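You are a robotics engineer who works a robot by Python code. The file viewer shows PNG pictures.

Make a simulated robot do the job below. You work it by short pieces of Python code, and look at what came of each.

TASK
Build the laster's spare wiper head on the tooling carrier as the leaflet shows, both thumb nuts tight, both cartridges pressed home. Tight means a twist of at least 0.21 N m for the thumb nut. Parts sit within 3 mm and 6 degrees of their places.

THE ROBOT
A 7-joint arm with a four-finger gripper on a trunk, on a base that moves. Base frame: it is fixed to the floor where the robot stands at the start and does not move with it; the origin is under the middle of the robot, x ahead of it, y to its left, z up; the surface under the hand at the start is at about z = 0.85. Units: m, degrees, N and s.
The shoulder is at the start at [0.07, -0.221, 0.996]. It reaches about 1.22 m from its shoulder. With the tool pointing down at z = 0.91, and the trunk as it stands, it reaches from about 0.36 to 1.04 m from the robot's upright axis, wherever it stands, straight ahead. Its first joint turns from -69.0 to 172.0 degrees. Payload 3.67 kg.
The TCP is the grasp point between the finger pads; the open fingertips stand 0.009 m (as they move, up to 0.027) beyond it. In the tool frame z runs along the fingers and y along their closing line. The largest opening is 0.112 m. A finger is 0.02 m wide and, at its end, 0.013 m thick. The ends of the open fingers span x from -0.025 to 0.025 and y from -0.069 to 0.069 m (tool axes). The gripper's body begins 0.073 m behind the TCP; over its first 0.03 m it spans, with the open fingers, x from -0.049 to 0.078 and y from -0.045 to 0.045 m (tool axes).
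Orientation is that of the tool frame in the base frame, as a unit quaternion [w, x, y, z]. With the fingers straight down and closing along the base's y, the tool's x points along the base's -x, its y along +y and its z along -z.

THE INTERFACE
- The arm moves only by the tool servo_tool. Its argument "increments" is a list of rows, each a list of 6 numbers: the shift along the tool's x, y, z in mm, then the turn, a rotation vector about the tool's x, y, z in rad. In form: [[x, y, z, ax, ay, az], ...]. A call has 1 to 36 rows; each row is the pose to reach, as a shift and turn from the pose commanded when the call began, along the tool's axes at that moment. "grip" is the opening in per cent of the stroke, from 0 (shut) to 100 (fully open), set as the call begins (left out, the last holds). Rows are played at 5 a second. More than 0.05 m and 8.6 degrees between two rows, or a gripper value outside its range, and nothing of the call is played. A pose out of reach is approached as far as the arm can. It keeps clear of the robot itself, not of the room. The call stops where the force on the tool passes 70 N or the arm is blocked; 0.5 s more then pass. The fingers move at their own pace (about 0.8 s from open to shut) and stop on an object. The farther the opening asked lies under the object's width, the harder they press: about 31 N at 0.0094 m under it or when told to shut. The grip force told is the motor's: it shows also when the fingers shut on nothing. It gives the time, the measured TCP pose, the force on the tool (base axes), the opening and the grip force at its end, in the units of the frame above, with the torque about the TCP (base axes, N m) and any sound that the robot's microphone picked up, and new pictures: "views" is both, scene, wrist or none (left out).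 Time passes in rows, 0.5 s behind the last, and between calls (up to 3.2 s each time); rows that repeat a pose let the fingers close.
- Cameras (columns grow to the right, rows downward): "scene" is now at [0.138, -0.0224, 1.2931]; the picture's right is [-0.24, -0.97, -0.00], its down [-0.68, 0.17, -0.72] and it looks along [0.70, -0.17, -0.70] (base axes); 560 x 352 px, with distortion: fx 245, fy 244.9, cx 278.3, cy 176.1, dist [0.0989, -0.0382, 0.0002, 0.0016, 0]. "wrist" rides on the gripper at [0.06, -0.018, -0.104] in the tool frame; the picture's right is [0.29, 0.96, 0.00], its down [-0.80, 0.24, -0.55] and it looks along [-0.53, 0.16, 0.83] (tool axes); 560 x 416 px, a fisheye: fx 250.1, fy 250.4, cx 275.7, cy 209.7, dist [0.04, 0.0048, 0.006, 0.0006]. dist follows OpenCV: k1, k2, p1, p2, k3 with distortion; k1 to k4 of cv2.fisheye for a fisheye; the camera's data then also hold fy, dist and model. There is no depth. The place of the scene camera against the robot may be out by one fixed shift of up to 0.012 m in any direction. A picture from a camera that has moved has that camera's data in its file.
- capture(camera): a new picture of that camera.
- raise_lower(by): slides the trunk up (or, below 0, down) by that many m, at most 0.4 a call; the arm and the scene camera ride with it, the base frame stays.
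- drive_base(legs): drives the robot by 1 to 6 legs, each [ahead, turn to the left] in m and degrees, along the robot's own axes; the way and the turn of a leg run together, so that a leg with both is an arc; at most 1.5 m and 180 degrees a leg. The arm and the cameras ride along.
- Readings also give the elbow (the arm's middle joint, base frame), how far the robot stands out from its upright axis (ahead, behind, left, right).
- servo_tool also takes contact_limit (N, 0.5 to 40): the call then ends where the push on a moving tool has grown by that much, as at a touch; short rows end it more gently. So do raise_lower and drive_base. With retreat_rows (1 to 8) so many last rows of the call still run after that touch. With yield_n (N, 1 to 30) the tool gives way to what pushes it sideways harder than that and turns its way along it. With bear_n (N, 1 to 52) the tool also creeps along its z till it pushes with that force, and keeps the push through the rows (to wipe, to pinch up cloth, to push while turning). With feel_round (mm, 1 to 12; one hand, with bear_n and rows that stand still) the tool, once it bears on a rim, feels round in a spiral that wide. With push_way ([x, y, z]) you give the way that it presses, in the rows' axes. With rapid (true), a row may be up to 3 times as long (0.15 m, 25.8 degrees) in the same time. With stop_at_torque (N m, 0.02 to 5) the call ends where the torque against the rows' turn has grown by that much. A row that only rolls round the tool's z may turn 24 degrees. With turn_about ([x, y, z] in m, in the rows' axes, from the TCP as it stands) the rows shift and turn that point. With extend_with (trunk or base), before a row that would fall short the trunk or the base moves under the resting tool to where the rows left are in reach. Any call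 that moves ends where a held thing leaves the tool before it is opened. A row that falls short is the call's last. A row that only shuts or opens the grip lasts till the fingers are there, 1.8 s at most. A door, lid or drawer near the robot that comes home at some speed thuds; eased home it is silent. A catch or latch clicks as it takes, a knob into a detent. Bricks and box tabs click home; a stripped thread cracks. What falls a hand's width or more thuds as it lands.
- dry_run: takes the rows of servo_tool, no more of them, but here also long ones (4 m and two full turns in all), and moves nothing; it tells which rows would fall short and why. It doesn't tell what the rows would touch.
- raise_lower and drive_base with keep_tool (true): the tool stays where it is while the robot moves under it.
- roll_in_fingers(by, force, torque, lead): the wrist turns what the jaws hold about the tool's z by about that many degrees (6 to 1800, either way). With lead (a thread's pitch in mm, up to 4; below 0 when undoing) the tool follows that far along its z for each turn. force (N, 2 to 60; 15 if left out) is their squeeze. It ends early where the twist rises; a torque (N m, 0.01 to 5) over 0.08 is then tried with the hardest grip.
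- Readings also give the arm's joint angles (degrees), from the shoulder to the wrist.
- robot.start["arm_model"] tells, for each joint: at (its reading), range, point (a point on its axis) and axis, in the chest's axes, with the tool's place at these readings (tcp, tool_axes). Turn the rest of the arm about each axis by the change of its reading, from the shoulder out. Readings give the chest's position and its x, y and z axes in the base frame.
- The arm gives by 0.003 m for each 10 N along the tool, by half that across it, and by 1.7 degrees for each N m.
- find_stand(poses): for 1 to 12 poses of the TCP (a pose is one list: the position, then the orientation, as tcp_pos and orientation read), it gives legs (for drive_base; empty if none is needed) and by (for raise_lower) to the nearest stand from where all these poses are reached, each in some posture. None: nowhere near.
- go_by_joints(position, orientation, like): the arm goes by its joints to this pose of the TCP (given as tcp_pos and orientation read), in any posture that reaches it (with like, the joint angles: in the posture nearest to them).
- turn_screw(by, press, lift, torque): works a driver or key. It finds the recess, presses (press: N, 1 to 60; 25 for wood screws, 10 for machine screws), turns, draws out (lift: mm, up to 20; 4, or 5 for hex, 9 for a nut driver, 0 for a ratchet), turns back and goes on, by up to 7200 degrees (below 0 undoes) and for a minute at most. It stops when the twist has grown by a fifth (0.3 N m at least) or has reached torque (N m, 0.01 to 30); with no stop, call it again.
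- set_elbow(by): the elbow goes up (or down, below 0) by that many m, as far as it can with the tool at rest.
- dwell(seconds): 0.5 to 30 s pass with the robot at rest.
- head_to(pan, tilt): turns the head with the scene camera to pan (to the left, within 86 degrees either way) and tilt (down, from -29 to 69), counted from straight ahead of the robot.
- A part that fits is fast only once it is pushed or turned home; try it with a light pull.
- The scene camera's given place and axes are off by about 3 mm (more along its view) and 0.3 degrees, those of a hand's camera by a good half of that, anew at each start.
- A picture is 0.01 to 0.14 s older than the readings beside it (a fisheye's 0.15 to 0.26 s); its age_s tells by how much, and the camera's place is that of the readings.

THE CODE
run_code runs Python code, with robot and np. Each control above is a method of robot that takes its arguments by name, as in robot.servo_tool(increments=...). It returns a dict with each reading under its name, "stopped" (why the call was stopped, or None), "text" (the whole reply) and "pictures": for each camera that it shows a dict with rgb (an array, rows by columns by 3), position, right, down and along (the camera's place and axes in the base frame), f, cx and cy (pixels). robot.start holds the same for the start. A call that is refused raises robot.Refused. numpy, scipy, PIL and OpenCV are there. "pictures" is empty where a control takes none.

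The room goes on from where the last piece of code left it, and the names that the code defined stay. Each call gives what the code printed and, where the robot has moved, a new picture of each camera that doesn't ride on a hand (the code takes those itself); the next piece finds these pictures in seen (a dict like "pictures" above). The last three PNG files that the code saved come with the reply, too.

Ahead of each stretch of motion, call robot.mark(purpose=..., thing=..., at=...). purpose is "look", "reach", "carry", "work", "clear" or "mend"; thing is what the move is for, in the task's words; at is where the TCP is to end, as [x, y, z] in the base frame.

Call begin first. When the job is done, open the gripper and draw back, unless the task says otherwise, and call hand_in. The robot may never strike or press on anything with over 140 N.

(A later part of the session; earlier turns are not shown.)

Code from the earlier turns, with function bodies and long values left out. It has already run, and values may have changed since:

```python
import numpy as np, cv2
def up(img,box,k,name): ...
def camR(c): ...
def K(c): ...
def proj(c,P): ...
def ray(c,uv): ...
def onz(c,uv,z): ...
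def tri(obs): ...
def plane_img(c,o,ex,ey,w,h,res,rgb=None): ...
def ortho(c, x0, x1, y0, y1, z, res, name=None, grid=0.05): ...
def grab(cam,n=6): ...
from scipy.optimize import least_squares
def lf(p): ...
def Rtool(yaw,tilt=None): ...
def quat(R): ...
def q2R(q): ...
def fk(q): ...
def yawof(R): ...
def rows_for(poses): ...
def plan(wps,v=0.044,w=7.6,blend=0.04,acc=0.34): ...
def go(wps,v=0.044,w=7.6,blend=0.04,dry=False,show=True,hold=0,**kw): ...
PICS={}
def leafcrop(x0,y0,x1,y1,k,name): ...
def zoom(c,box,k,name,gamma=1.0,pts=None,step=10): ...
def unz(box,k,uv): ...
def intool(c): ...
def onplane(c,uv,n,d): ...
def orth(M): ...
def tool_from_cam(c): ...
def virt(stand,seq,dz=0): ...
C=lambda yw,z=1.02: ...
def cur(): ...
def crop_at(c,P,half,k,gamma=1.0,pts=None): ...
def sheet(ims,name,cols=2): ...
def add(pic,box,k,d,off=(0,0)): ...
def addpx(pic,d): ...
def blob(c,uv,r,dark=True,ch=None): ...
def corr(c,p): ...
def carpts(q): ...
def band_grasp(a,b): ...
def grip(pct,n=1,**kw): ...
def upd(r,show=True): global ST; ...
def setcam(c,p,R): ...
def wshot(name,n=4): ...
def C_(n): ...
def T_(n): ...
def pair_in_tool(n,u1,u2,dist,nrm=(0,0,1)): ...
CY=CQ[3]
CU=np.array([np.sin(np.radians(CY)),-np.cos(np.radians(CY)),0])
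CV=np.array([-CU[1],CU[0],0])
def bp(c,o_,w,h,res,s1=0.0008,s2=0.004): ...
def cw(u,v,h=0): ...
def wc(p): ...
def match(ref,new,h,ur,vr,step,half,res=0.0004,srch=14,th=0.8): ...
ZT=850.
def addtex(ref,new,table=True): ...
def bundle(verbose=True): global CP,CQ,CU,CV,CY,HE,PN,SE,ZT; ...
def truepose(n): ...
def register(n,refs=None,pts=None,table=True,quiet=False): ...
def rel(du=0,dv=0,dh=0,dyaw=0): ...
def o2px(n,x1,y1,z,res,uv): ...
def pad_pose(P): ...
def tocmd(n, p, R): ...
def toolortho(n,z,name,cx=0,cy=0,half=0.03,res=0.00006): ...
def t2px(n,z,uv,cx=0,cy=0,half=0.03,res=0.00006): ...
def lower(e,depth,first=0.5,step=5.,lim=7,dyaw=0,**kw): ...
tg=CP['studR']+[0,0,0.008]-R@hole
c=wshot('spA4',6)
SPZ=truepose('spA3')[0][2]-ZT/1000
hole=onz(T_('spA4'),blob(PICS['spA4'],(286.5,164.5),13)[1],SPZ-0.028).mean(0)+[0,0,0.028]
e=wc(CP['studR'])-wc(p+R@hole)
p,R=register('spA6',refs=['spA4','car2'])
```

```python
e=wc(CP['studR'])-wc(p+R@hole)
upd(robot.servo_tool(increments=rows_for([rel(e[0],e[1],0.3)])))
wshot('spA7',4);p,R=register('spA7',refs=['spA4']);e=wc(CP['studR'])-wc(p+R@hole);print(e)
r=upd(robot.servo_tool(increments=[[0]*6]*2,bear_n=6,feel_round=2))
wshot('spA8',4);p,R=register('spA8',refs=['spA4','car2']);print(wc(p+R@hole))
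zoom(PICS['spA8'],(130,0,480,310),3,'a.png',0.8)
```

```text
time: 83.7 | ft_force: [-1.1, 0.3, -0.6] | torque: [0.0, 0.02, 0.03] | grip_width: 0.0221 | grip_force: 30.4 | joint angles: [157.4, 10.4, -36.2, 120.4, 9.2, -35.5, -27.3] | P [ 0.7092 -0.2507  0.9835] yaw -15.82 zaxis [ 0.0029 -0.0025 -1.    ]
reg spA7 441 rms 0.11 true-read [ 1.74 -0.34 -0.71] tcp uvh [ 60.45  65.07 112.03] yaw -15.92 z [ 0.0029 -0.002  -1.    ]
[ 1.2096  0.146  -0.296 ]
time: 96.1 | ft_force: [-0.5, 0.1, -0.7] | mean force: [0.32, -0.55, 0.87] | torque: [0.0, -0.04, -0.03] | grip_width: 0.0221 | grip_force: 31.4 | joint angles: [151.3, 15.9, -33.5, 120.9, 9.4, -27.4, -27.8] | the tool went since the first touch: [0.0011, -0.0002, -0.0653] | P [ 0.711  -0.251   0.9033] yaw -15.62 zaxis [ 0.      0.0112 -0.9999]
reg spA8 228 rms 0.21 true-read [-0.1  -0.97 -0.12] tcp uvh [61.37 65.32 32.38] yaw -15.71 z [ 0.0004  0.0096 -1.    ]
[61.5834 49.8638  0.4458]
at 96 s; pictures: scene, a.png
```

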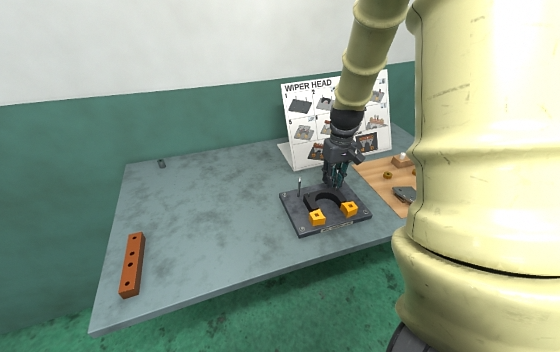

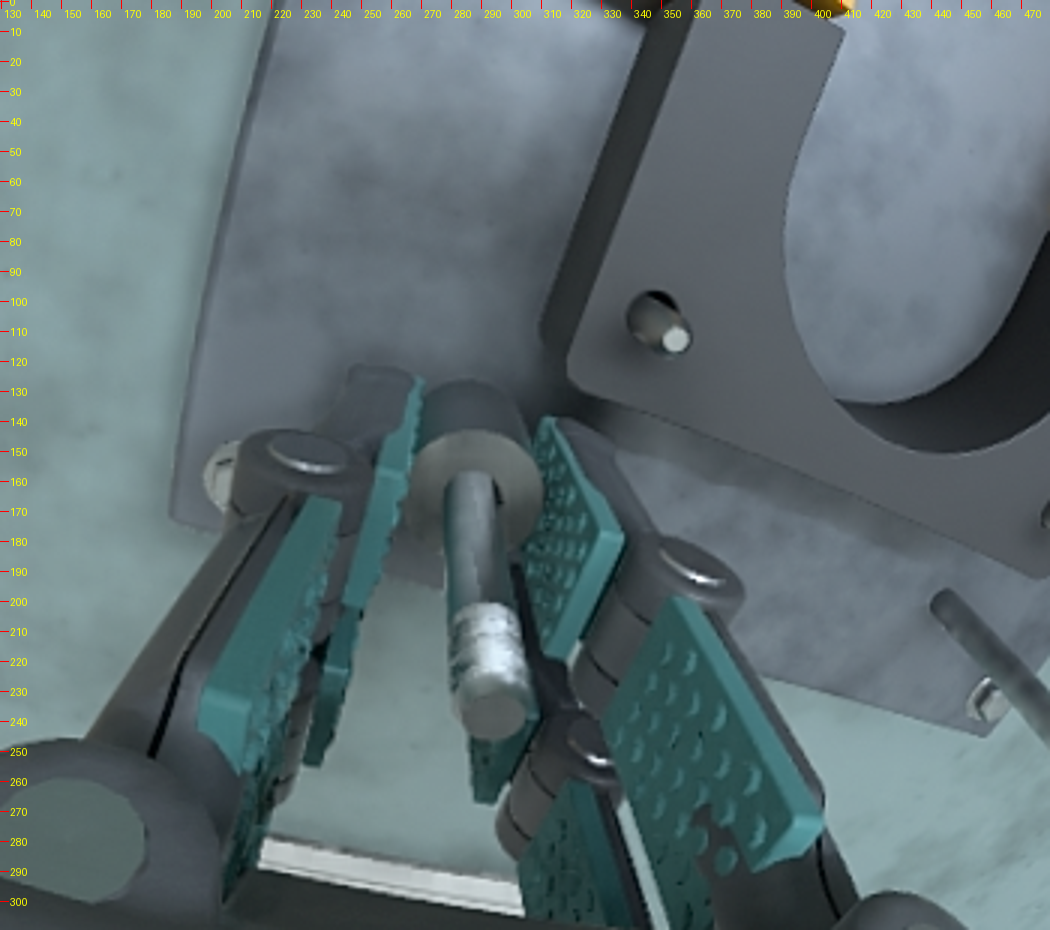

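```python
def edge_rows(c,xs,y0,y1):
    g=cv2.GaussianBlur(c['rgb'].astype(np.float32),(0,0),1.0);out=[]
    for x in xs:
        a,b=(int(y0(x)),int(y1(x))); col=g[a:b,x-3:x+4].mean(1); d=np.abs(np.diff(col,axis=0)).sum(1); out.append((x,a+d.argmax()+.5))
    return np.array(out)
c0,c1=C_('S0'),C_('S1')
fl=edge_rows(c0,range(10,100,15),lambda x:200,lambda x:216);print(wc(onz(c0,fl,0))[:,:2].round(0).tolist())
l0=edge_rows(c0,range(20,270,30),lambda x:0,lambda x:20);l1=edge_rows(c1,range(10,270,30),lambda x:70,lambda x:120)
for v in (520,540,560,580,600):
    print(v,onplane(c0,l0,CV,cw(0,v)@CV)[:,2].mean(),onplane(c1,l1,CV,cw(0,v)@CV)[:,2].mean())
print('table back',wc(onz(c1,[(384/3-.5,503/3-.5),(840/3,425/3)],.851)),'spacer',wc([1.1556,.1725,.88]))
zoom(PICS['S2'],(0,120,200,352),4,'a.png',0.8,pts=proj(C_('S2'),[cw(u,v,-871) for u in range(-2000,-900,100) for v in (480,)]))
```

```text
[[-1718.0, 422.0], [-1621.0, 416.0], [-1553.0, 450.0], [-1445.0, 428.0], [-1355.0, 429.0], [-1250.0, 408.0]]
520 1.089682413827884 1.0731935701565214
540 1.0859606561087827 1.0659578655247635
560 1.0822388983896816 1.058722160893006
580 1.07851714067058 1.0514864562612483
600 1.0747953829514787 1.0442507516294903
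table back [[-595.1869  437.0882  -19.7851]
 [ -10.2044  429.3718  -19.7851]] spacer [-468.4474  377.1161    9.2149]
at 96 s; pictures: a.png
```

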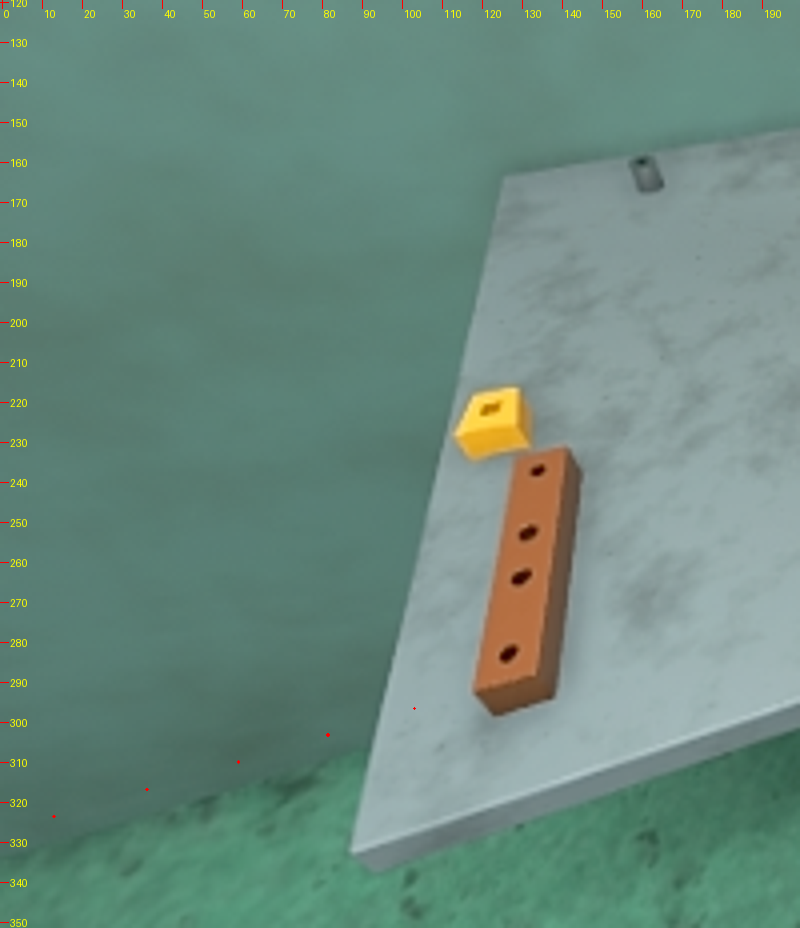

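```python
p,R=cur();Rg=Rtool(CY,CU*16);print(Rg[:,2]);m=np.array([1.1556,.1725,.87])
g=m-Rg@np.array([0.015,0,0.016])+[0,0,0.05]-0.015*CV
wp=[(p+[0,0,0.105],None),([0.86,-0.06,1.01],Rtool(CY,CU*8)),(g+[0,0,0.04]-0.03*CV,Rg),(g,None)]
go(wp,dry=True)
robot.mark(purpose='clear',thing='spacer',at=list(p+[0,0,0.1]))
grip(32)
robot.mark(purpose='reach',thing='second spacer',at=list(m-Rg@np.array([0.015,0,0.016])))
go(wp,v=0.04,blend=0.025)
c=wshot('spB1',6);zoom(c,(130,0,480,310),3,'a.png',pts=proj(C_(c),[cw(u,433,ZT-CQ[2]) for u in range(-600,-300,10)]));ortho(C_('spB1'),1.13,1.18,0.15,0.2,0.879,0.00006,'b.png',0.01)
```

```text
[ 0.2651 -0.0753 -0.9613]
20 every row is in reach
time: 96.7 | ft_force: [0.5, -0.4, 0.0] | mean force: [-0.18, -0.1, -0.64] | torque: [-0.03, -0.03, 0.0] | grip_width: 0.0361 | grip_force: 0.1 | joint angles: [151.3, 15.9, -33.6, 120.9, 9.4, -27.4, -27.8] | P [ 0.7097 -0.2517  0.903 ] yaw -15.64 zaxis [ 0.0015  0.0125 -0.9999]
time: 101.4 | ft_force: [0.1, 0.6, -0.3] | torque: [-0.01, 0.02, 0.04] | grip_width: 0.0361 | grip_force: 0.1 | joint angles: [127.3, -13.0, -6.6, 72.6, 9.6, -40.4, 19.0] | P [1.1512 0.1736 0.9414] yaw -16.00 zaxis [ 0.2657 -0.0777 -0.9609]
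at 101 s; pictures: scene, a.png, b.png
```

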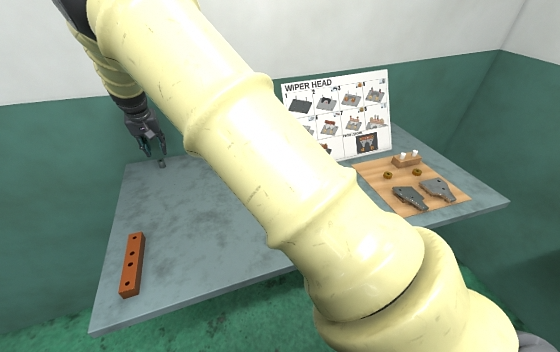

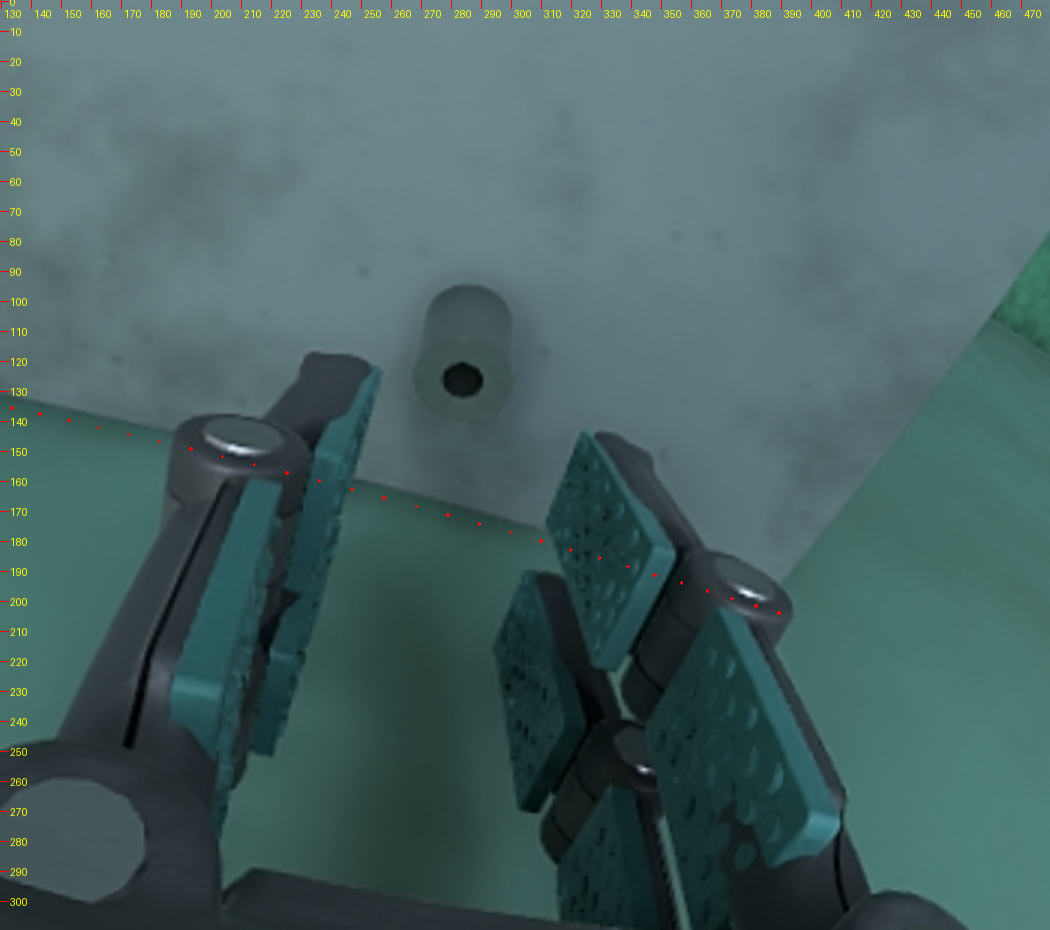

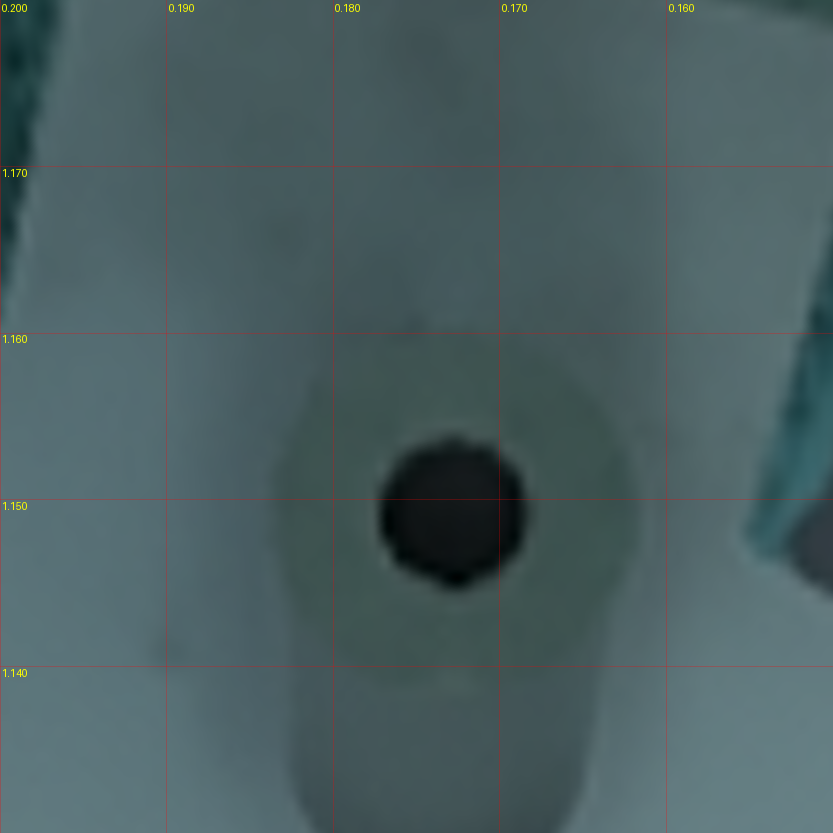

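```python
c=C_('spB1');m=onz(c,blob(c,(283.5,126),10)[1],0.879).mean(0);print(m)
g=m-[0,0,0.009]-Rg@np.array([0.015,-0.0004,0.016])
r=go([(g+[0,0,0.028],Rg),(g,Rg)],v=0.005,blend=0.01,contact_limit=8)
c=wshot('spB2',4);p,R=cur();u=proj(C_('spB2'),m)[0];ub=blob(c,u,14)[0];e=ub-u;mt=R.T@(onz(C_('spB2'),ub,0.879)-p);print(e,mt)
if not r['stopped'] and np.abs(e).max()<5 and abs(mt[1])<0.003: grip(0)
c=wshot('spB3',6);zoom(c,(220,90,360,240),7,'a.png',0.7)
```

```text
[1.1491 0.1728 0.879 ]
time: 104.3 | ft_force: [-0.5, -0.6, 0.1] | torque: [-0.05, -0.01, -0.01] | grip_width: 0.0361 | grip_force: 0.0 | joint angles: [123.1, -12.8, -6.9, 71.2, 9.4, -37.6, 19.3] | P [1.1587 0.1712 0.889 ] yaw -16.00 zaxis [ 0.2664 -0.076  -0.9609]
[ 1.6764 -4.1933] [ 0.0147 -0.0011  0.0061]
time: 105.1 | ft_force: [0.2, 0.1, 0.6] | mean force: [-0.26, 0.05, -0.09] | torque: [0.01, 0.02, 0.0] | grip_width: 0.0204 | grip_force: 30.7 | joint angles: [123.1, -12.6, -6.8, 71.2, 9.3, -37.5, 18.8] | P [1.1596 0.1708 0.8894] yaw -15.54 zaxis [ 0.2671 -0.0733 -0.9609]
at 105 s; pictures: scene, a.png
```

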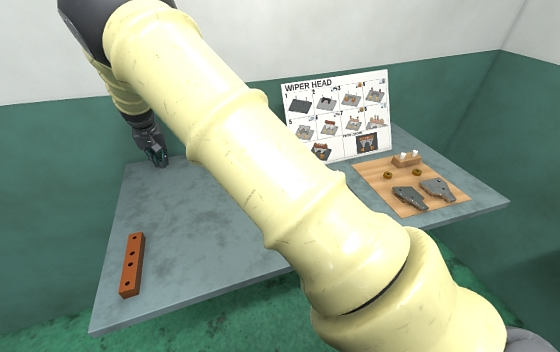

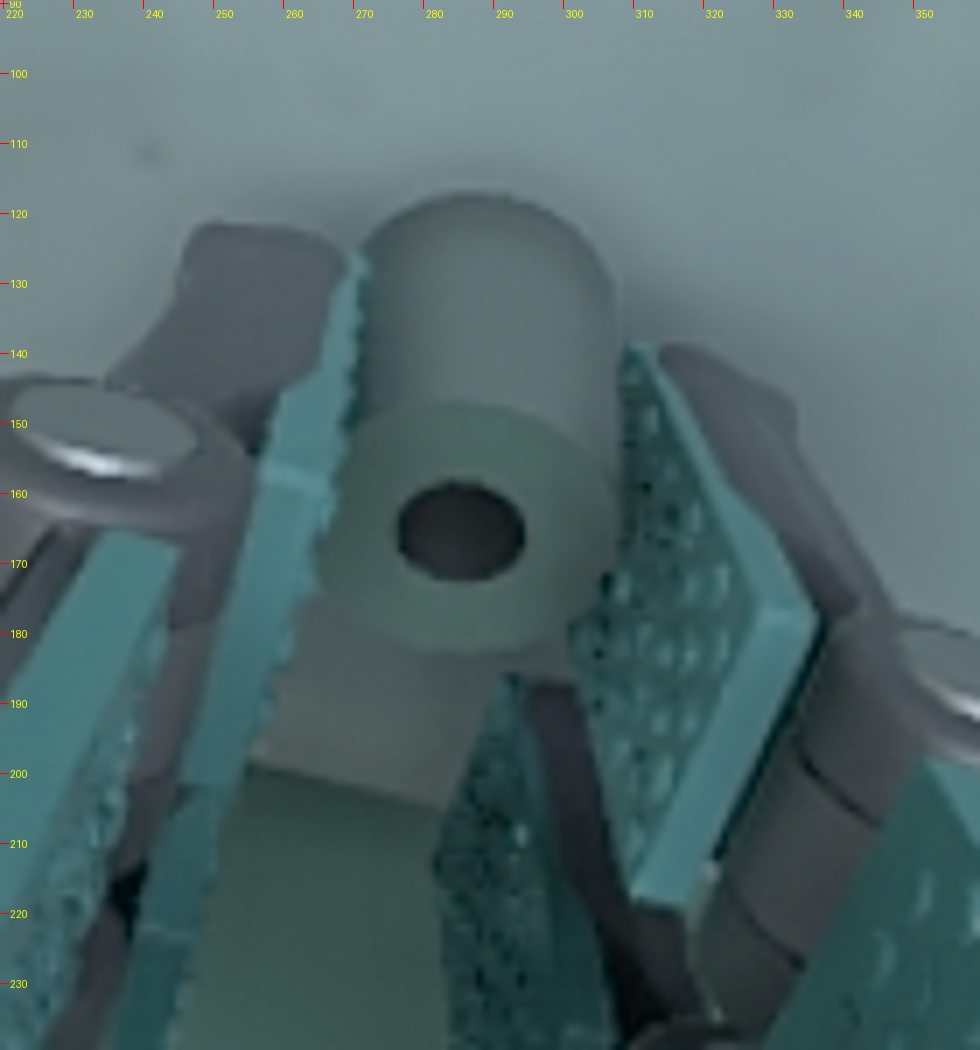

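```python
t=T_('spB3');dn=cur()[1].T@[0,0,-1.];ub,ct=blob(PICS['spB3'],(285.5,165.5),12)
top=unz((220,90),7,[(470,400),(550,417),(600,465),(455,654),(390,640),(530,641),(395,414)]);bot=unz((220,90),7,[(480,192),(400,212),(545,207),(595,252),(370,238)])
def f(x):
    c0=onplane(t,ct,dn,x[0]/1000).mean(0)
    return np.r_[np.linalg.norm(onplane(t,top,dn,x[0]/1000)-c0,axis=1)*1000-11,np.linalg.norm(onplane(t,bot,dn,x[0]/1000+.028)-c0-.028*dn,axis=1)*1000-11]
s=least_squares(f,[10.]);c0=onplane(t,ct,dn,s.x[0]/1000).mean(0);print(s.x,s.fun,c0,cur()[0][2]-0.8787)
hole=onplane(t,ct,dn,(s.x[0]/1000+cur()[0][2]-0.8787)/2).mean(0)+0.028*dn
p,R=cur();tg=CP['studL']+[0,0,0.006]-R@hole
robot.mark(purpose='carry',thing='second spacer',at=[tg[0],tg[1],0.91])
go([(p+[0,0,0.07]-0.02*CV,None),([0.85,-0.05,1.015],None),([tg[0],tg[1],1.015],None),(tg,None)],v=0.038,blend=0.035)
c=wshot('spB4',6);p,R=register('spB4',refs=['car2','car1','spA4']);e=wc(CP['studL'])-wc(p+R@hole);print(e,R@dn,blob(c,(285.5,165.5),12)[0]-ub)
zoom(c,(100,0,450,310),3,'a.png',0.8,pts=proj(C_('spB4'),list(CP.values())))
```

```text
[10.4278] [-0.0132  0.3992  0.0131  0.2734  0.3182 -0.0825 -0.4165  0.0027 -0.0729  0.0801 -0.1384 -0.2019] [ 0.0137 -0.0004  0.0069] 0.010723975399472785
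time: 109.2 | ft_force: [-0.8, -0.4, -0.8] | torque: [-0.02, 0.02, -0.01] | grip_width: 0.0204 | grip_force: 31.1 | joint angles: [165.1, 9.4, -22.2, 132.3, -3.3, -14.4, -4.3] | P [ 0.7402 -0.1319  0.9933] yaw -15.50 zaxis [ 0.2658 -0.0735 -0.9612]
reg spB4 592 rms 0.13 true-read [0.13 0.65 0.69] tcp uvh [-62.77  60.65 123.26] yaw -15.46 z [ 0.2662 -0.0737 -0.9611]
[ 0.1418  0.4225 -4.9686] [-0.0011 -0.0007 -1.    ] [0.0109 0.0988]
at 109 s; pictures: scene, a.png
```

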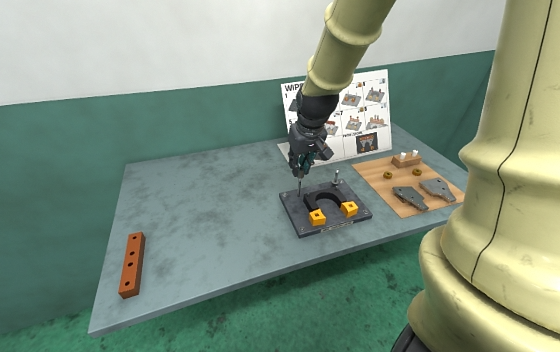

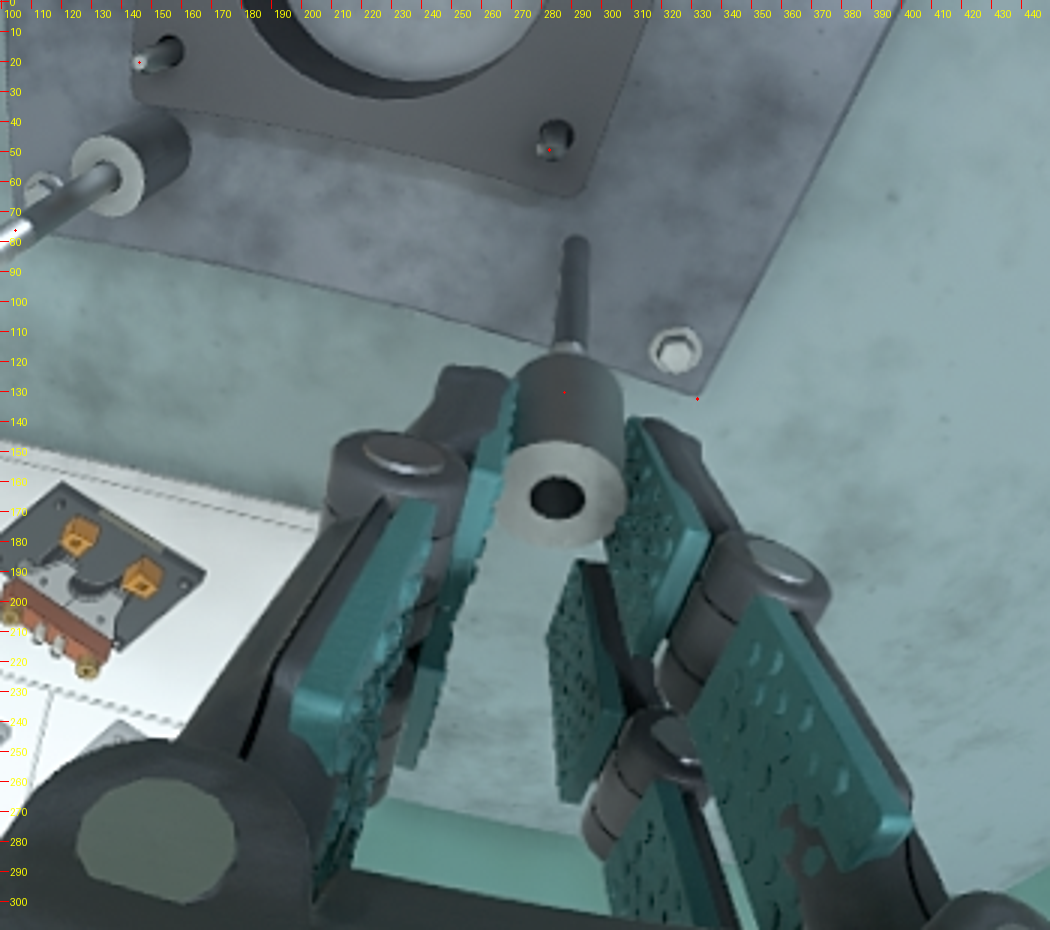

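```python
r=lower(e*0.7,-e[2]+CQ[8]+0.8,first=2,lim=6)
wshot('spB5',4);p,R=register('spB5',refs=['spB4','car2']);print(wc(p+R@hole))
zoom(PICS['spB5'],(130,0,480,310),3,'a.png',0.8)
```

```text
time: 113.3 | ft_force: [1.4, 0.1, 5.4] | torque: [0.04, 0.06, 0.04] | grip_width: 0.0204 | grip_force: 30.4 | joint angles: [155.8, 12.8, -21.1, 133.5, -3.5, -3.4, -4.3] | P [ 0.7394 -0.1318  0.9105] yaw -15.51 zaxis [ 0.2693 -0.0735 -0.9603]
reg spB5 314 rms 0.17 true-read [0.66 0.55 2.19] tcp uvh [-62.67  60.37  41.94] yaw -15.52 z [ 0.2688 -0.0751 -0.9603]
[-62.2029  49.351    3.3416]
at 113 s; pictures: scene, a.png
```

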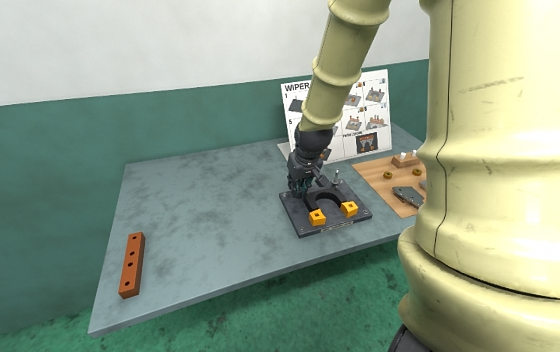

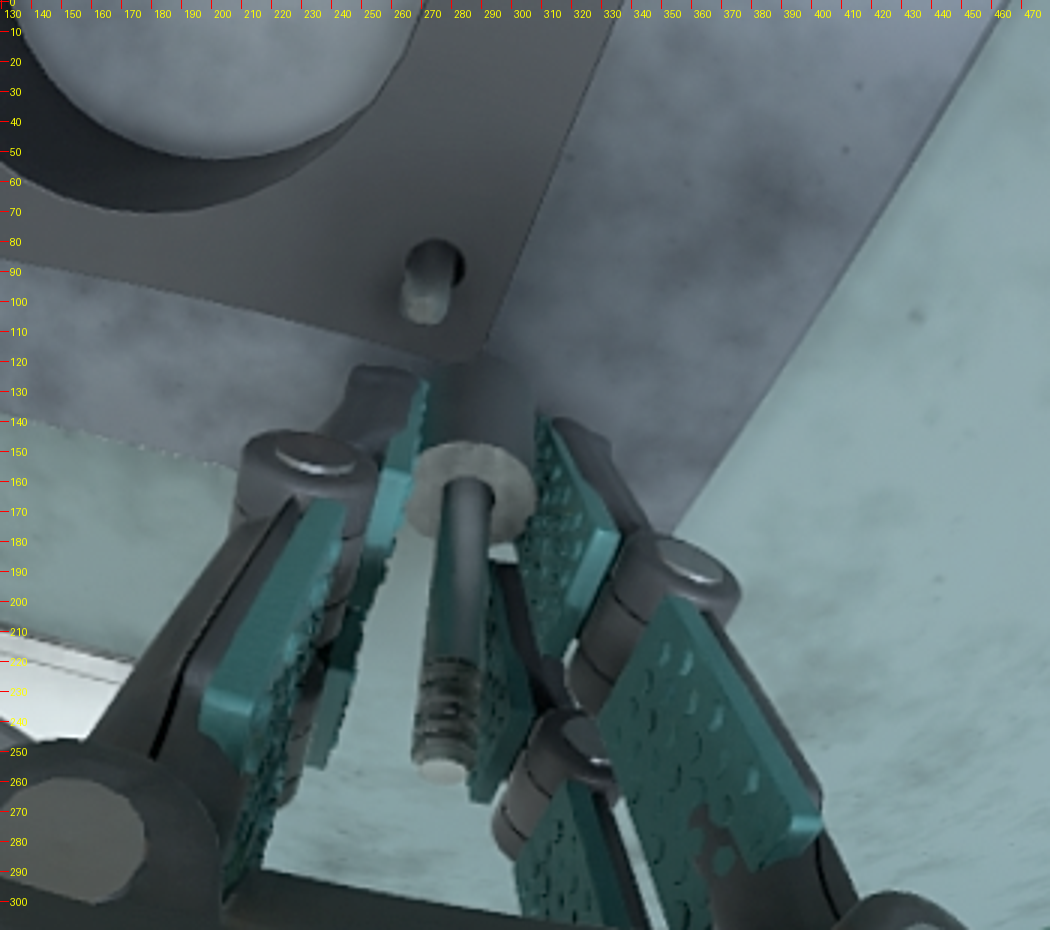

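```python
p,R=cur();robot.mark(purpose='clear',thing='second spacer',at=list(p+[0,0,0.1]))
grip(30)
wshot('spB6',4);register('spB6',refs=['spB4','spB5'])
circ=lambda u,v,h,r,n=24:[cw(u+r*np.cos(a),v+r*np.sin(a),h) for a in np.linspace(0,2*np.pi,n,endpoint=False)]
zoom(PICS['spB6'],(220,90,360,240),5,'a.png',0.8,pts=proj(C_('spB6'),circ(-62.15,49.94,28,11)))
i1,b1=crop_at(PICS['S0b'],[.52,-.475,.875],(50,28),8);i2,b2=crop_at(PICS['W0'],[.52,-.475,.875],(65,56),6);sheet([i1,i2],'b.png');i3,b3=crop_at(PICS['board1'],[.52,-.475,.875],(95,84),6);i3.save('c.png');print(b1,b2,b3)
```

```text
time: 114.5 | ft_force: [-0.8, -0.3, 0.1] | mean force: [0.2, 0.09, 0.0] | torque: [0.05, -0.02, 0.0] | grip_width: 0.0334 | grip_force: 0.1 | joint angles: [155.9, 12.8, -21.1, 133.5, -3.5, -3.6, -4.3] | P [ 0.7393 -0.1311  0.9105] yaw -15.43 zaxis [ 0.2661 -0.0735 -0.9611]
reg spB6 386 rms 0.14 true-read [-0.04 -0.56 -1.32] tcp uvh [-62.12  59.69  38.41] yaw -15.52 z [ 0.267  -0.0738 -0.9609]
(366, 134, 466, 190) (199, 0, 329, 112) (138, 0, 328, 168)
at 114 s; pictures: scene, a.png, b.png, c.png
```

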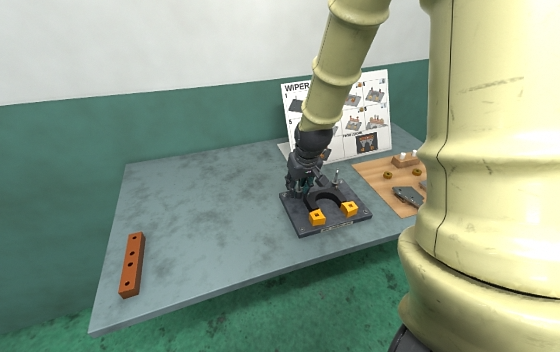

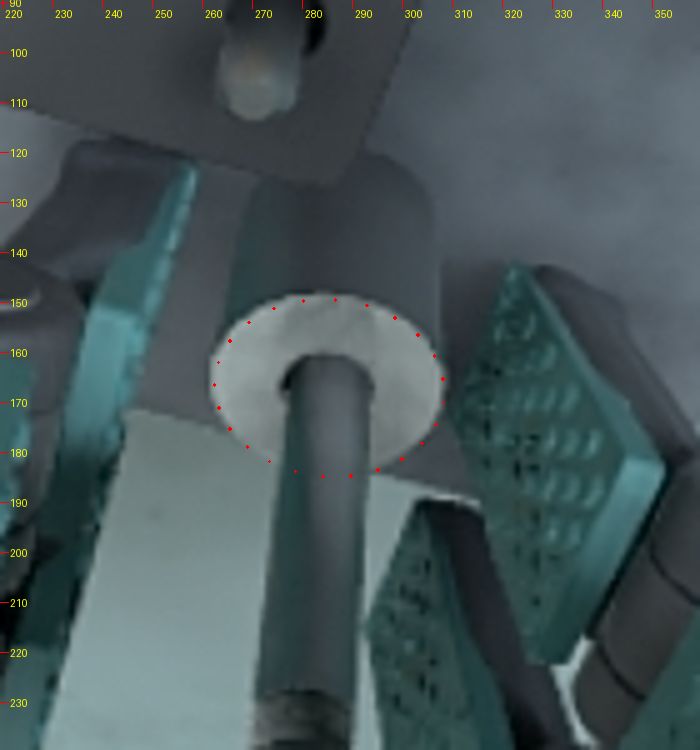

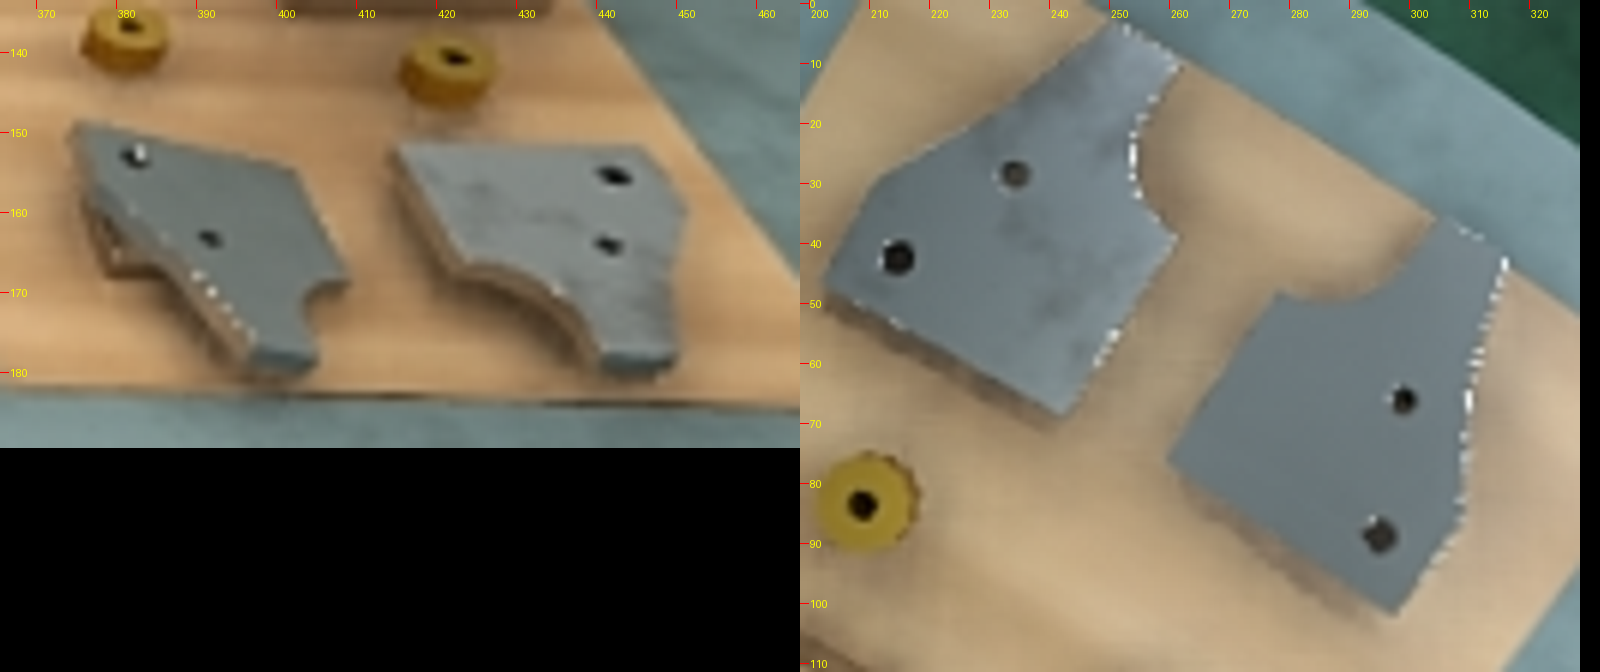

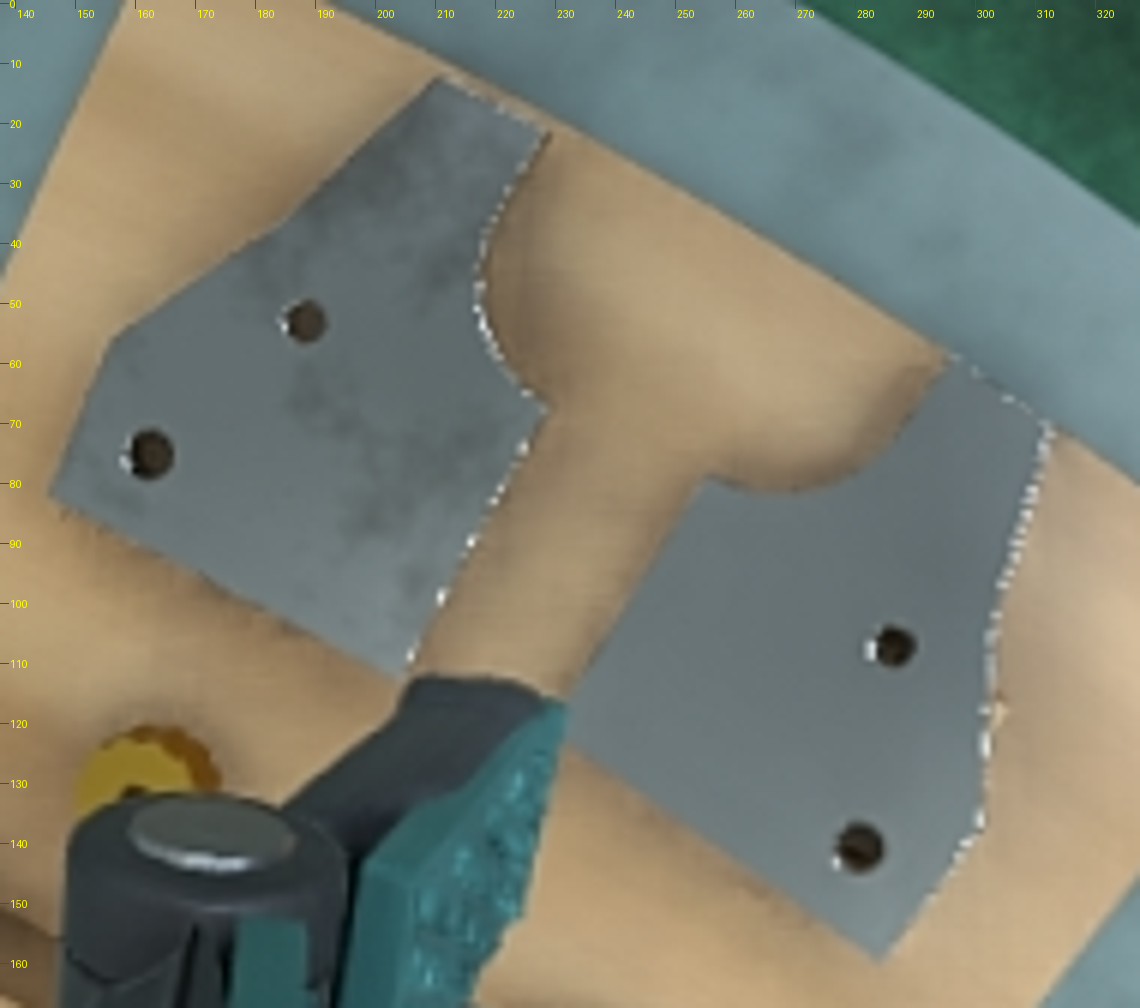

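```python
PL={}
def addp(pic,box,k,d,off=(0,0)):
    for n,uv in d.items(): PL.setdefault(n,{})[pic]=unz(box,k,np.array(uv)-np.array(off))
addp('S0b',b1,8,dict(Ls=(136,156),Ld=(209,238),Lbo=(73,120),Lbi=(296,170),Lai=(351,281),Lti=(317,355),Lto=(258,346),Rs=(614,175),Rd=(609,245),Rbo=(641,147),Rbi=(396,144),Rai=(468,263),Rti=(601,353),Rto=(678,354)))
addp('W0',b2,6,dict(Ls=(1379,536),Ld=(1403,400),Lbo=(1394,619),Lbi=(1165,459),Lai=(1278,290),Lti=(1443,215),Lto=(1510,259),Rs=(897,257),Rd=(1015,174),Rbo=(822,290),Rbi=(1064,419),Rai=(1178,236),Rti=(1182,62),Rto=(1114,20)),(800,0))
addp('board1',b3,6,dict(Ls=(859,847),Ld=(893,646),Lbo=(882,964),Lai=(708,472),Lti=(951,354),Lto=(1054,427),Rs=(149,454),Rd=(305,321),Rbo=(47,494),Rai=(548,408),Rti=(549,132),Rto=(438,74)))
PN['S0b']=PN['S0'];P3={}
for n,o_ in PL.items():
    p,e=tri([(C_(k),uv) for k,uv in o_.items()]);P3[n]=p; print(n,wc(p).round(1),[x.tolist() for x in e])
for s in 'LR':
    P=wc(np.array([p for n,p in P3.items() if n[0]==s]));print(s,np.linalg.lstsq(np.c_[P[:,:2]-P[:,:2].mean(0),np.ones(len(P))],P[:,2],rcond=None)[0])
```

```text
Ls [251.3 -27.7   6.1] [[0.0, 0.1], [0.0, -0.3], [-0.1, 0.7]]
Ld [266.  -61.8   0.8] [[0.1, 0.1], [0.0, -0.2], [0.0, 0.5]]
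Lbo [235.1 -10.9   7.7] [[0.0, 0.1], [0.0, -0.3], [-0.0, 0.6]]
Lbi [311.  -12.9 -10.2] [[-0.2, -0.1], [-0.1, -0.2]]
Lai [310.  -69.3  -9.8] [[0.1, 0.1], [0.1, -0.4], [-0.1, 0.9]]
Lti [ 285.1 -109.9   -3.7] [[0.5, 0.2], [0.0, -0.3], [0.3, 1.4]]
Lto [ 264.9 -110.     0.8] [[-0.4, -0.1], [-0.2, -0.6], [-0.1, 0.2]]
Rs [401.4 -25.7  -0.9] [[-0.1, 0.0], [-0.0, -0.3], [-0.0, 0.4]]
Rd [385.3 -60.   -1. ] [[-0.1, -0.0], [-0.1, -0.4], [0.0, 0.4]]
Rbo [416.9  -9.   -2.3] [[-0.2, 0.0], [-0.4, -1.1], [0.5, 1.2]]
Rbi [340.2  -9.3  -1.5] [[-0.4, -0.1], [-0.2, -0.5]]
Rai [340.4 -67.2  -2.3] [[-0.7, -0.2], [-0.4, -0.5], [-0.1, -0.6]]
Rti [ 363.7 -107.6   -2.1] [[0.1, 0.0], [0.1, -0.4], [-0.1, 0.7]]
Rto [ 384.8 -107.9   -1.5] [[0.2, 0.0], [-0.2, -0.3], [0.5, 0.7]]
L [-0.2451  0.0018 -1.1931]
R [ 0.0044  0.0011 -1.6711]
at 114 s; pictures: none, as the robot has not moved
```

```python
p,R=cur()
Rg=Rtool(CY+90,CV*13.8);print(Rg[:,2]@CU,Rg[:,0]@CU)
gc=cw(275,-60.8,-1.5)   # top face, middle of the grip line
g=gc-Rg[:,2]*0.009;hv=g-Rg[:,2]*0.04
wp=[(p+[0,0,0.1],None),(hv+[0.02,0.03,0.09],Rg),(hv,None)]
go(wp,dry=True)
if 'every row' in robot.dry_run(increments=rows_for(plan(wp,0.04,7.6,0.025)+[(g,Rg)]))['text']:
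    robot.mark(purpose='reach',thing='left wiper plate',at=list(g))
    go(wp,v=0.04,blend=0.025,grip=100)
    c=wshot('plL0',4)
```

```text
-0.23853345757858088 0.9711342799096361
19 every row is in reach
time: 118.9 | ft_force: [1.4, 0.6, -0.3] | torque: [-0.01, 0.0, -0.01] | grip_width: 0.112 | grip_force: 0.2 | joint angles: [161.5, 30.4, -62.4, 113.9, 18.3, -43.1, -153.8] | P [ 0.5267 -0.4339  0.9143] yaw 73.77 zaxis [ 0.0682  0.2283 -0.9712]
at 119 s; pictures: scene
```

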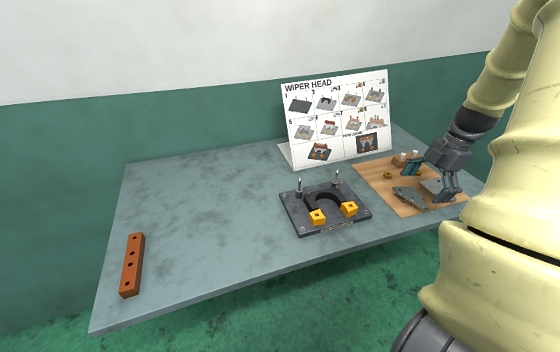

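```python
c=wshot('plL1',6);zoom(c,(100,20,460,310),4,'a.png',0.8,pts=proj(C_(c),list(P3.values())))
A=PICS['plL0']['rgb'][40:280,180:350].mean(2).astype(np.float32);B=c['rgb'][40:280,180:350].mean(2).astype(np.float32)
print(cv2.findTransformECC(A,B,np.eye(2,3,dtype=np.float32),cv2.MOTION_AFFINE),c['age_s'])
```

```text
(0.9988955078731274, array([[ 1.0005,  0.    , -0.0351],
       [ 0.0007,  1.0007, -0.1627]], dtype=float32)) 0.208
at 119 s; pictures: a.png
```

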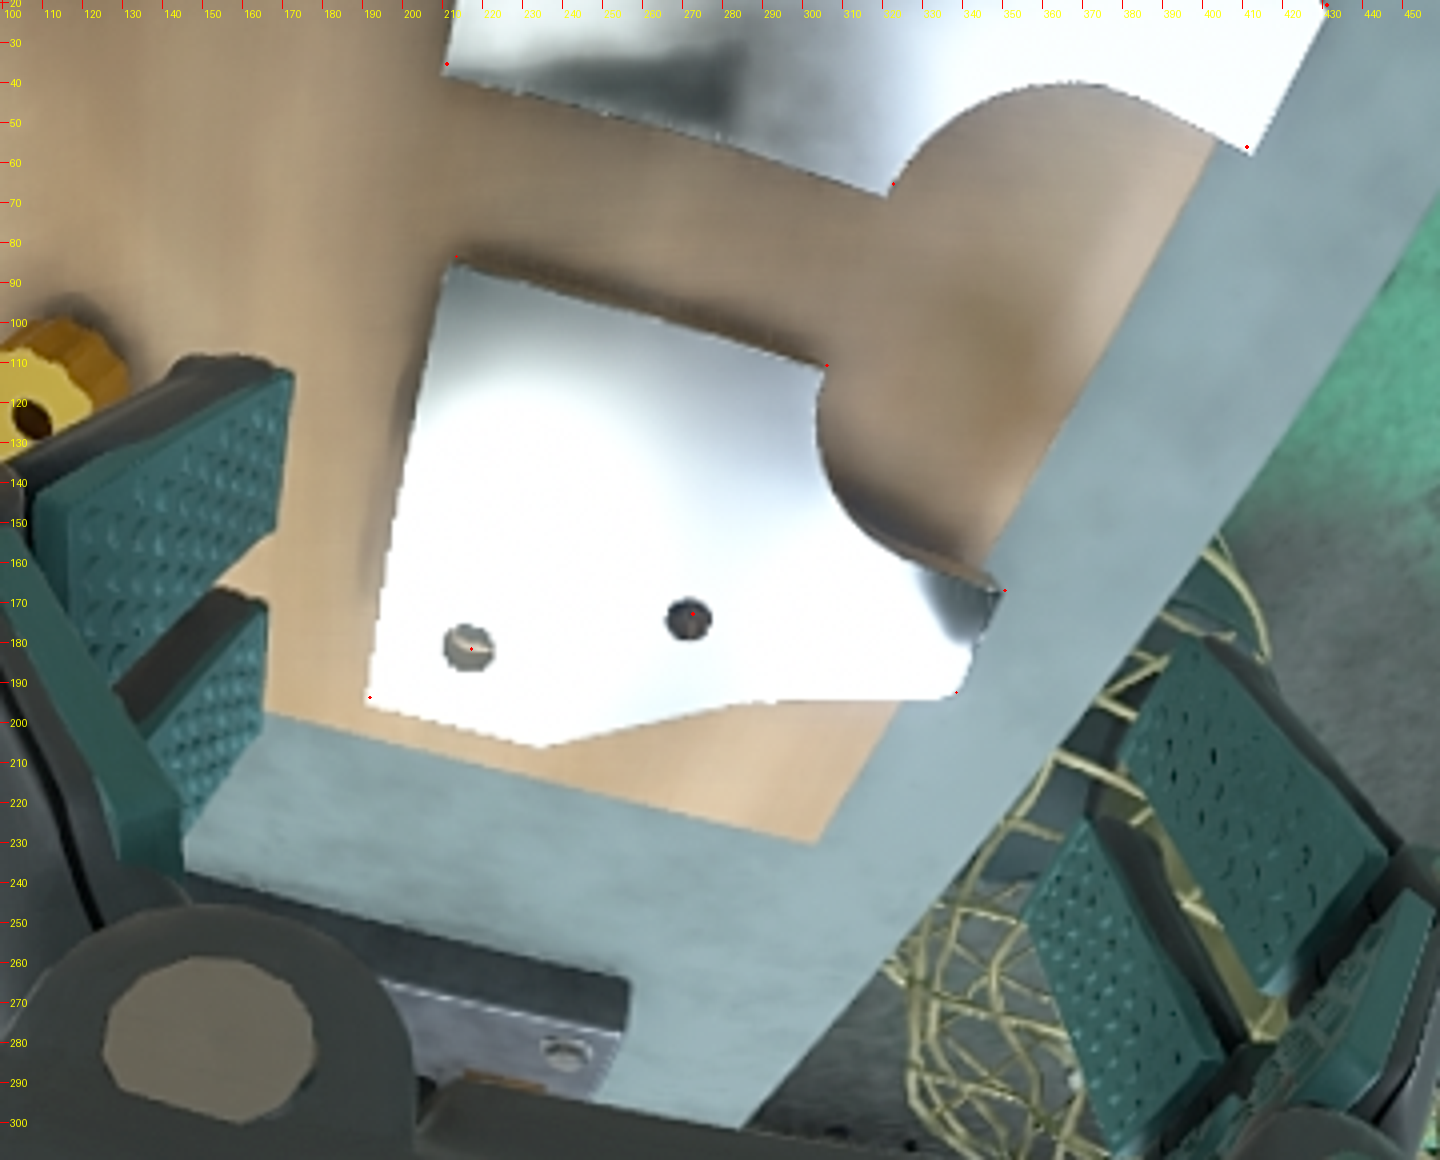

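```python
p,R=cur();print(R.T@(gc-p));toolortho('plL1',0.048,'a.png',half=0.06,res=0.0001)
zoom(PICS['plL1'],(200,70,370,205),8,'b.png',0.6)
PICS['S3']=grab('scene',8);im,b=crop_at(PICS['S3'],[.55,-.45,.89],(50,45),12);im.save('c.png')
```

```text
[-0.0007 -0.0011  0.0465]
at 119 s; pictures: a.png, b.png, c.png
```

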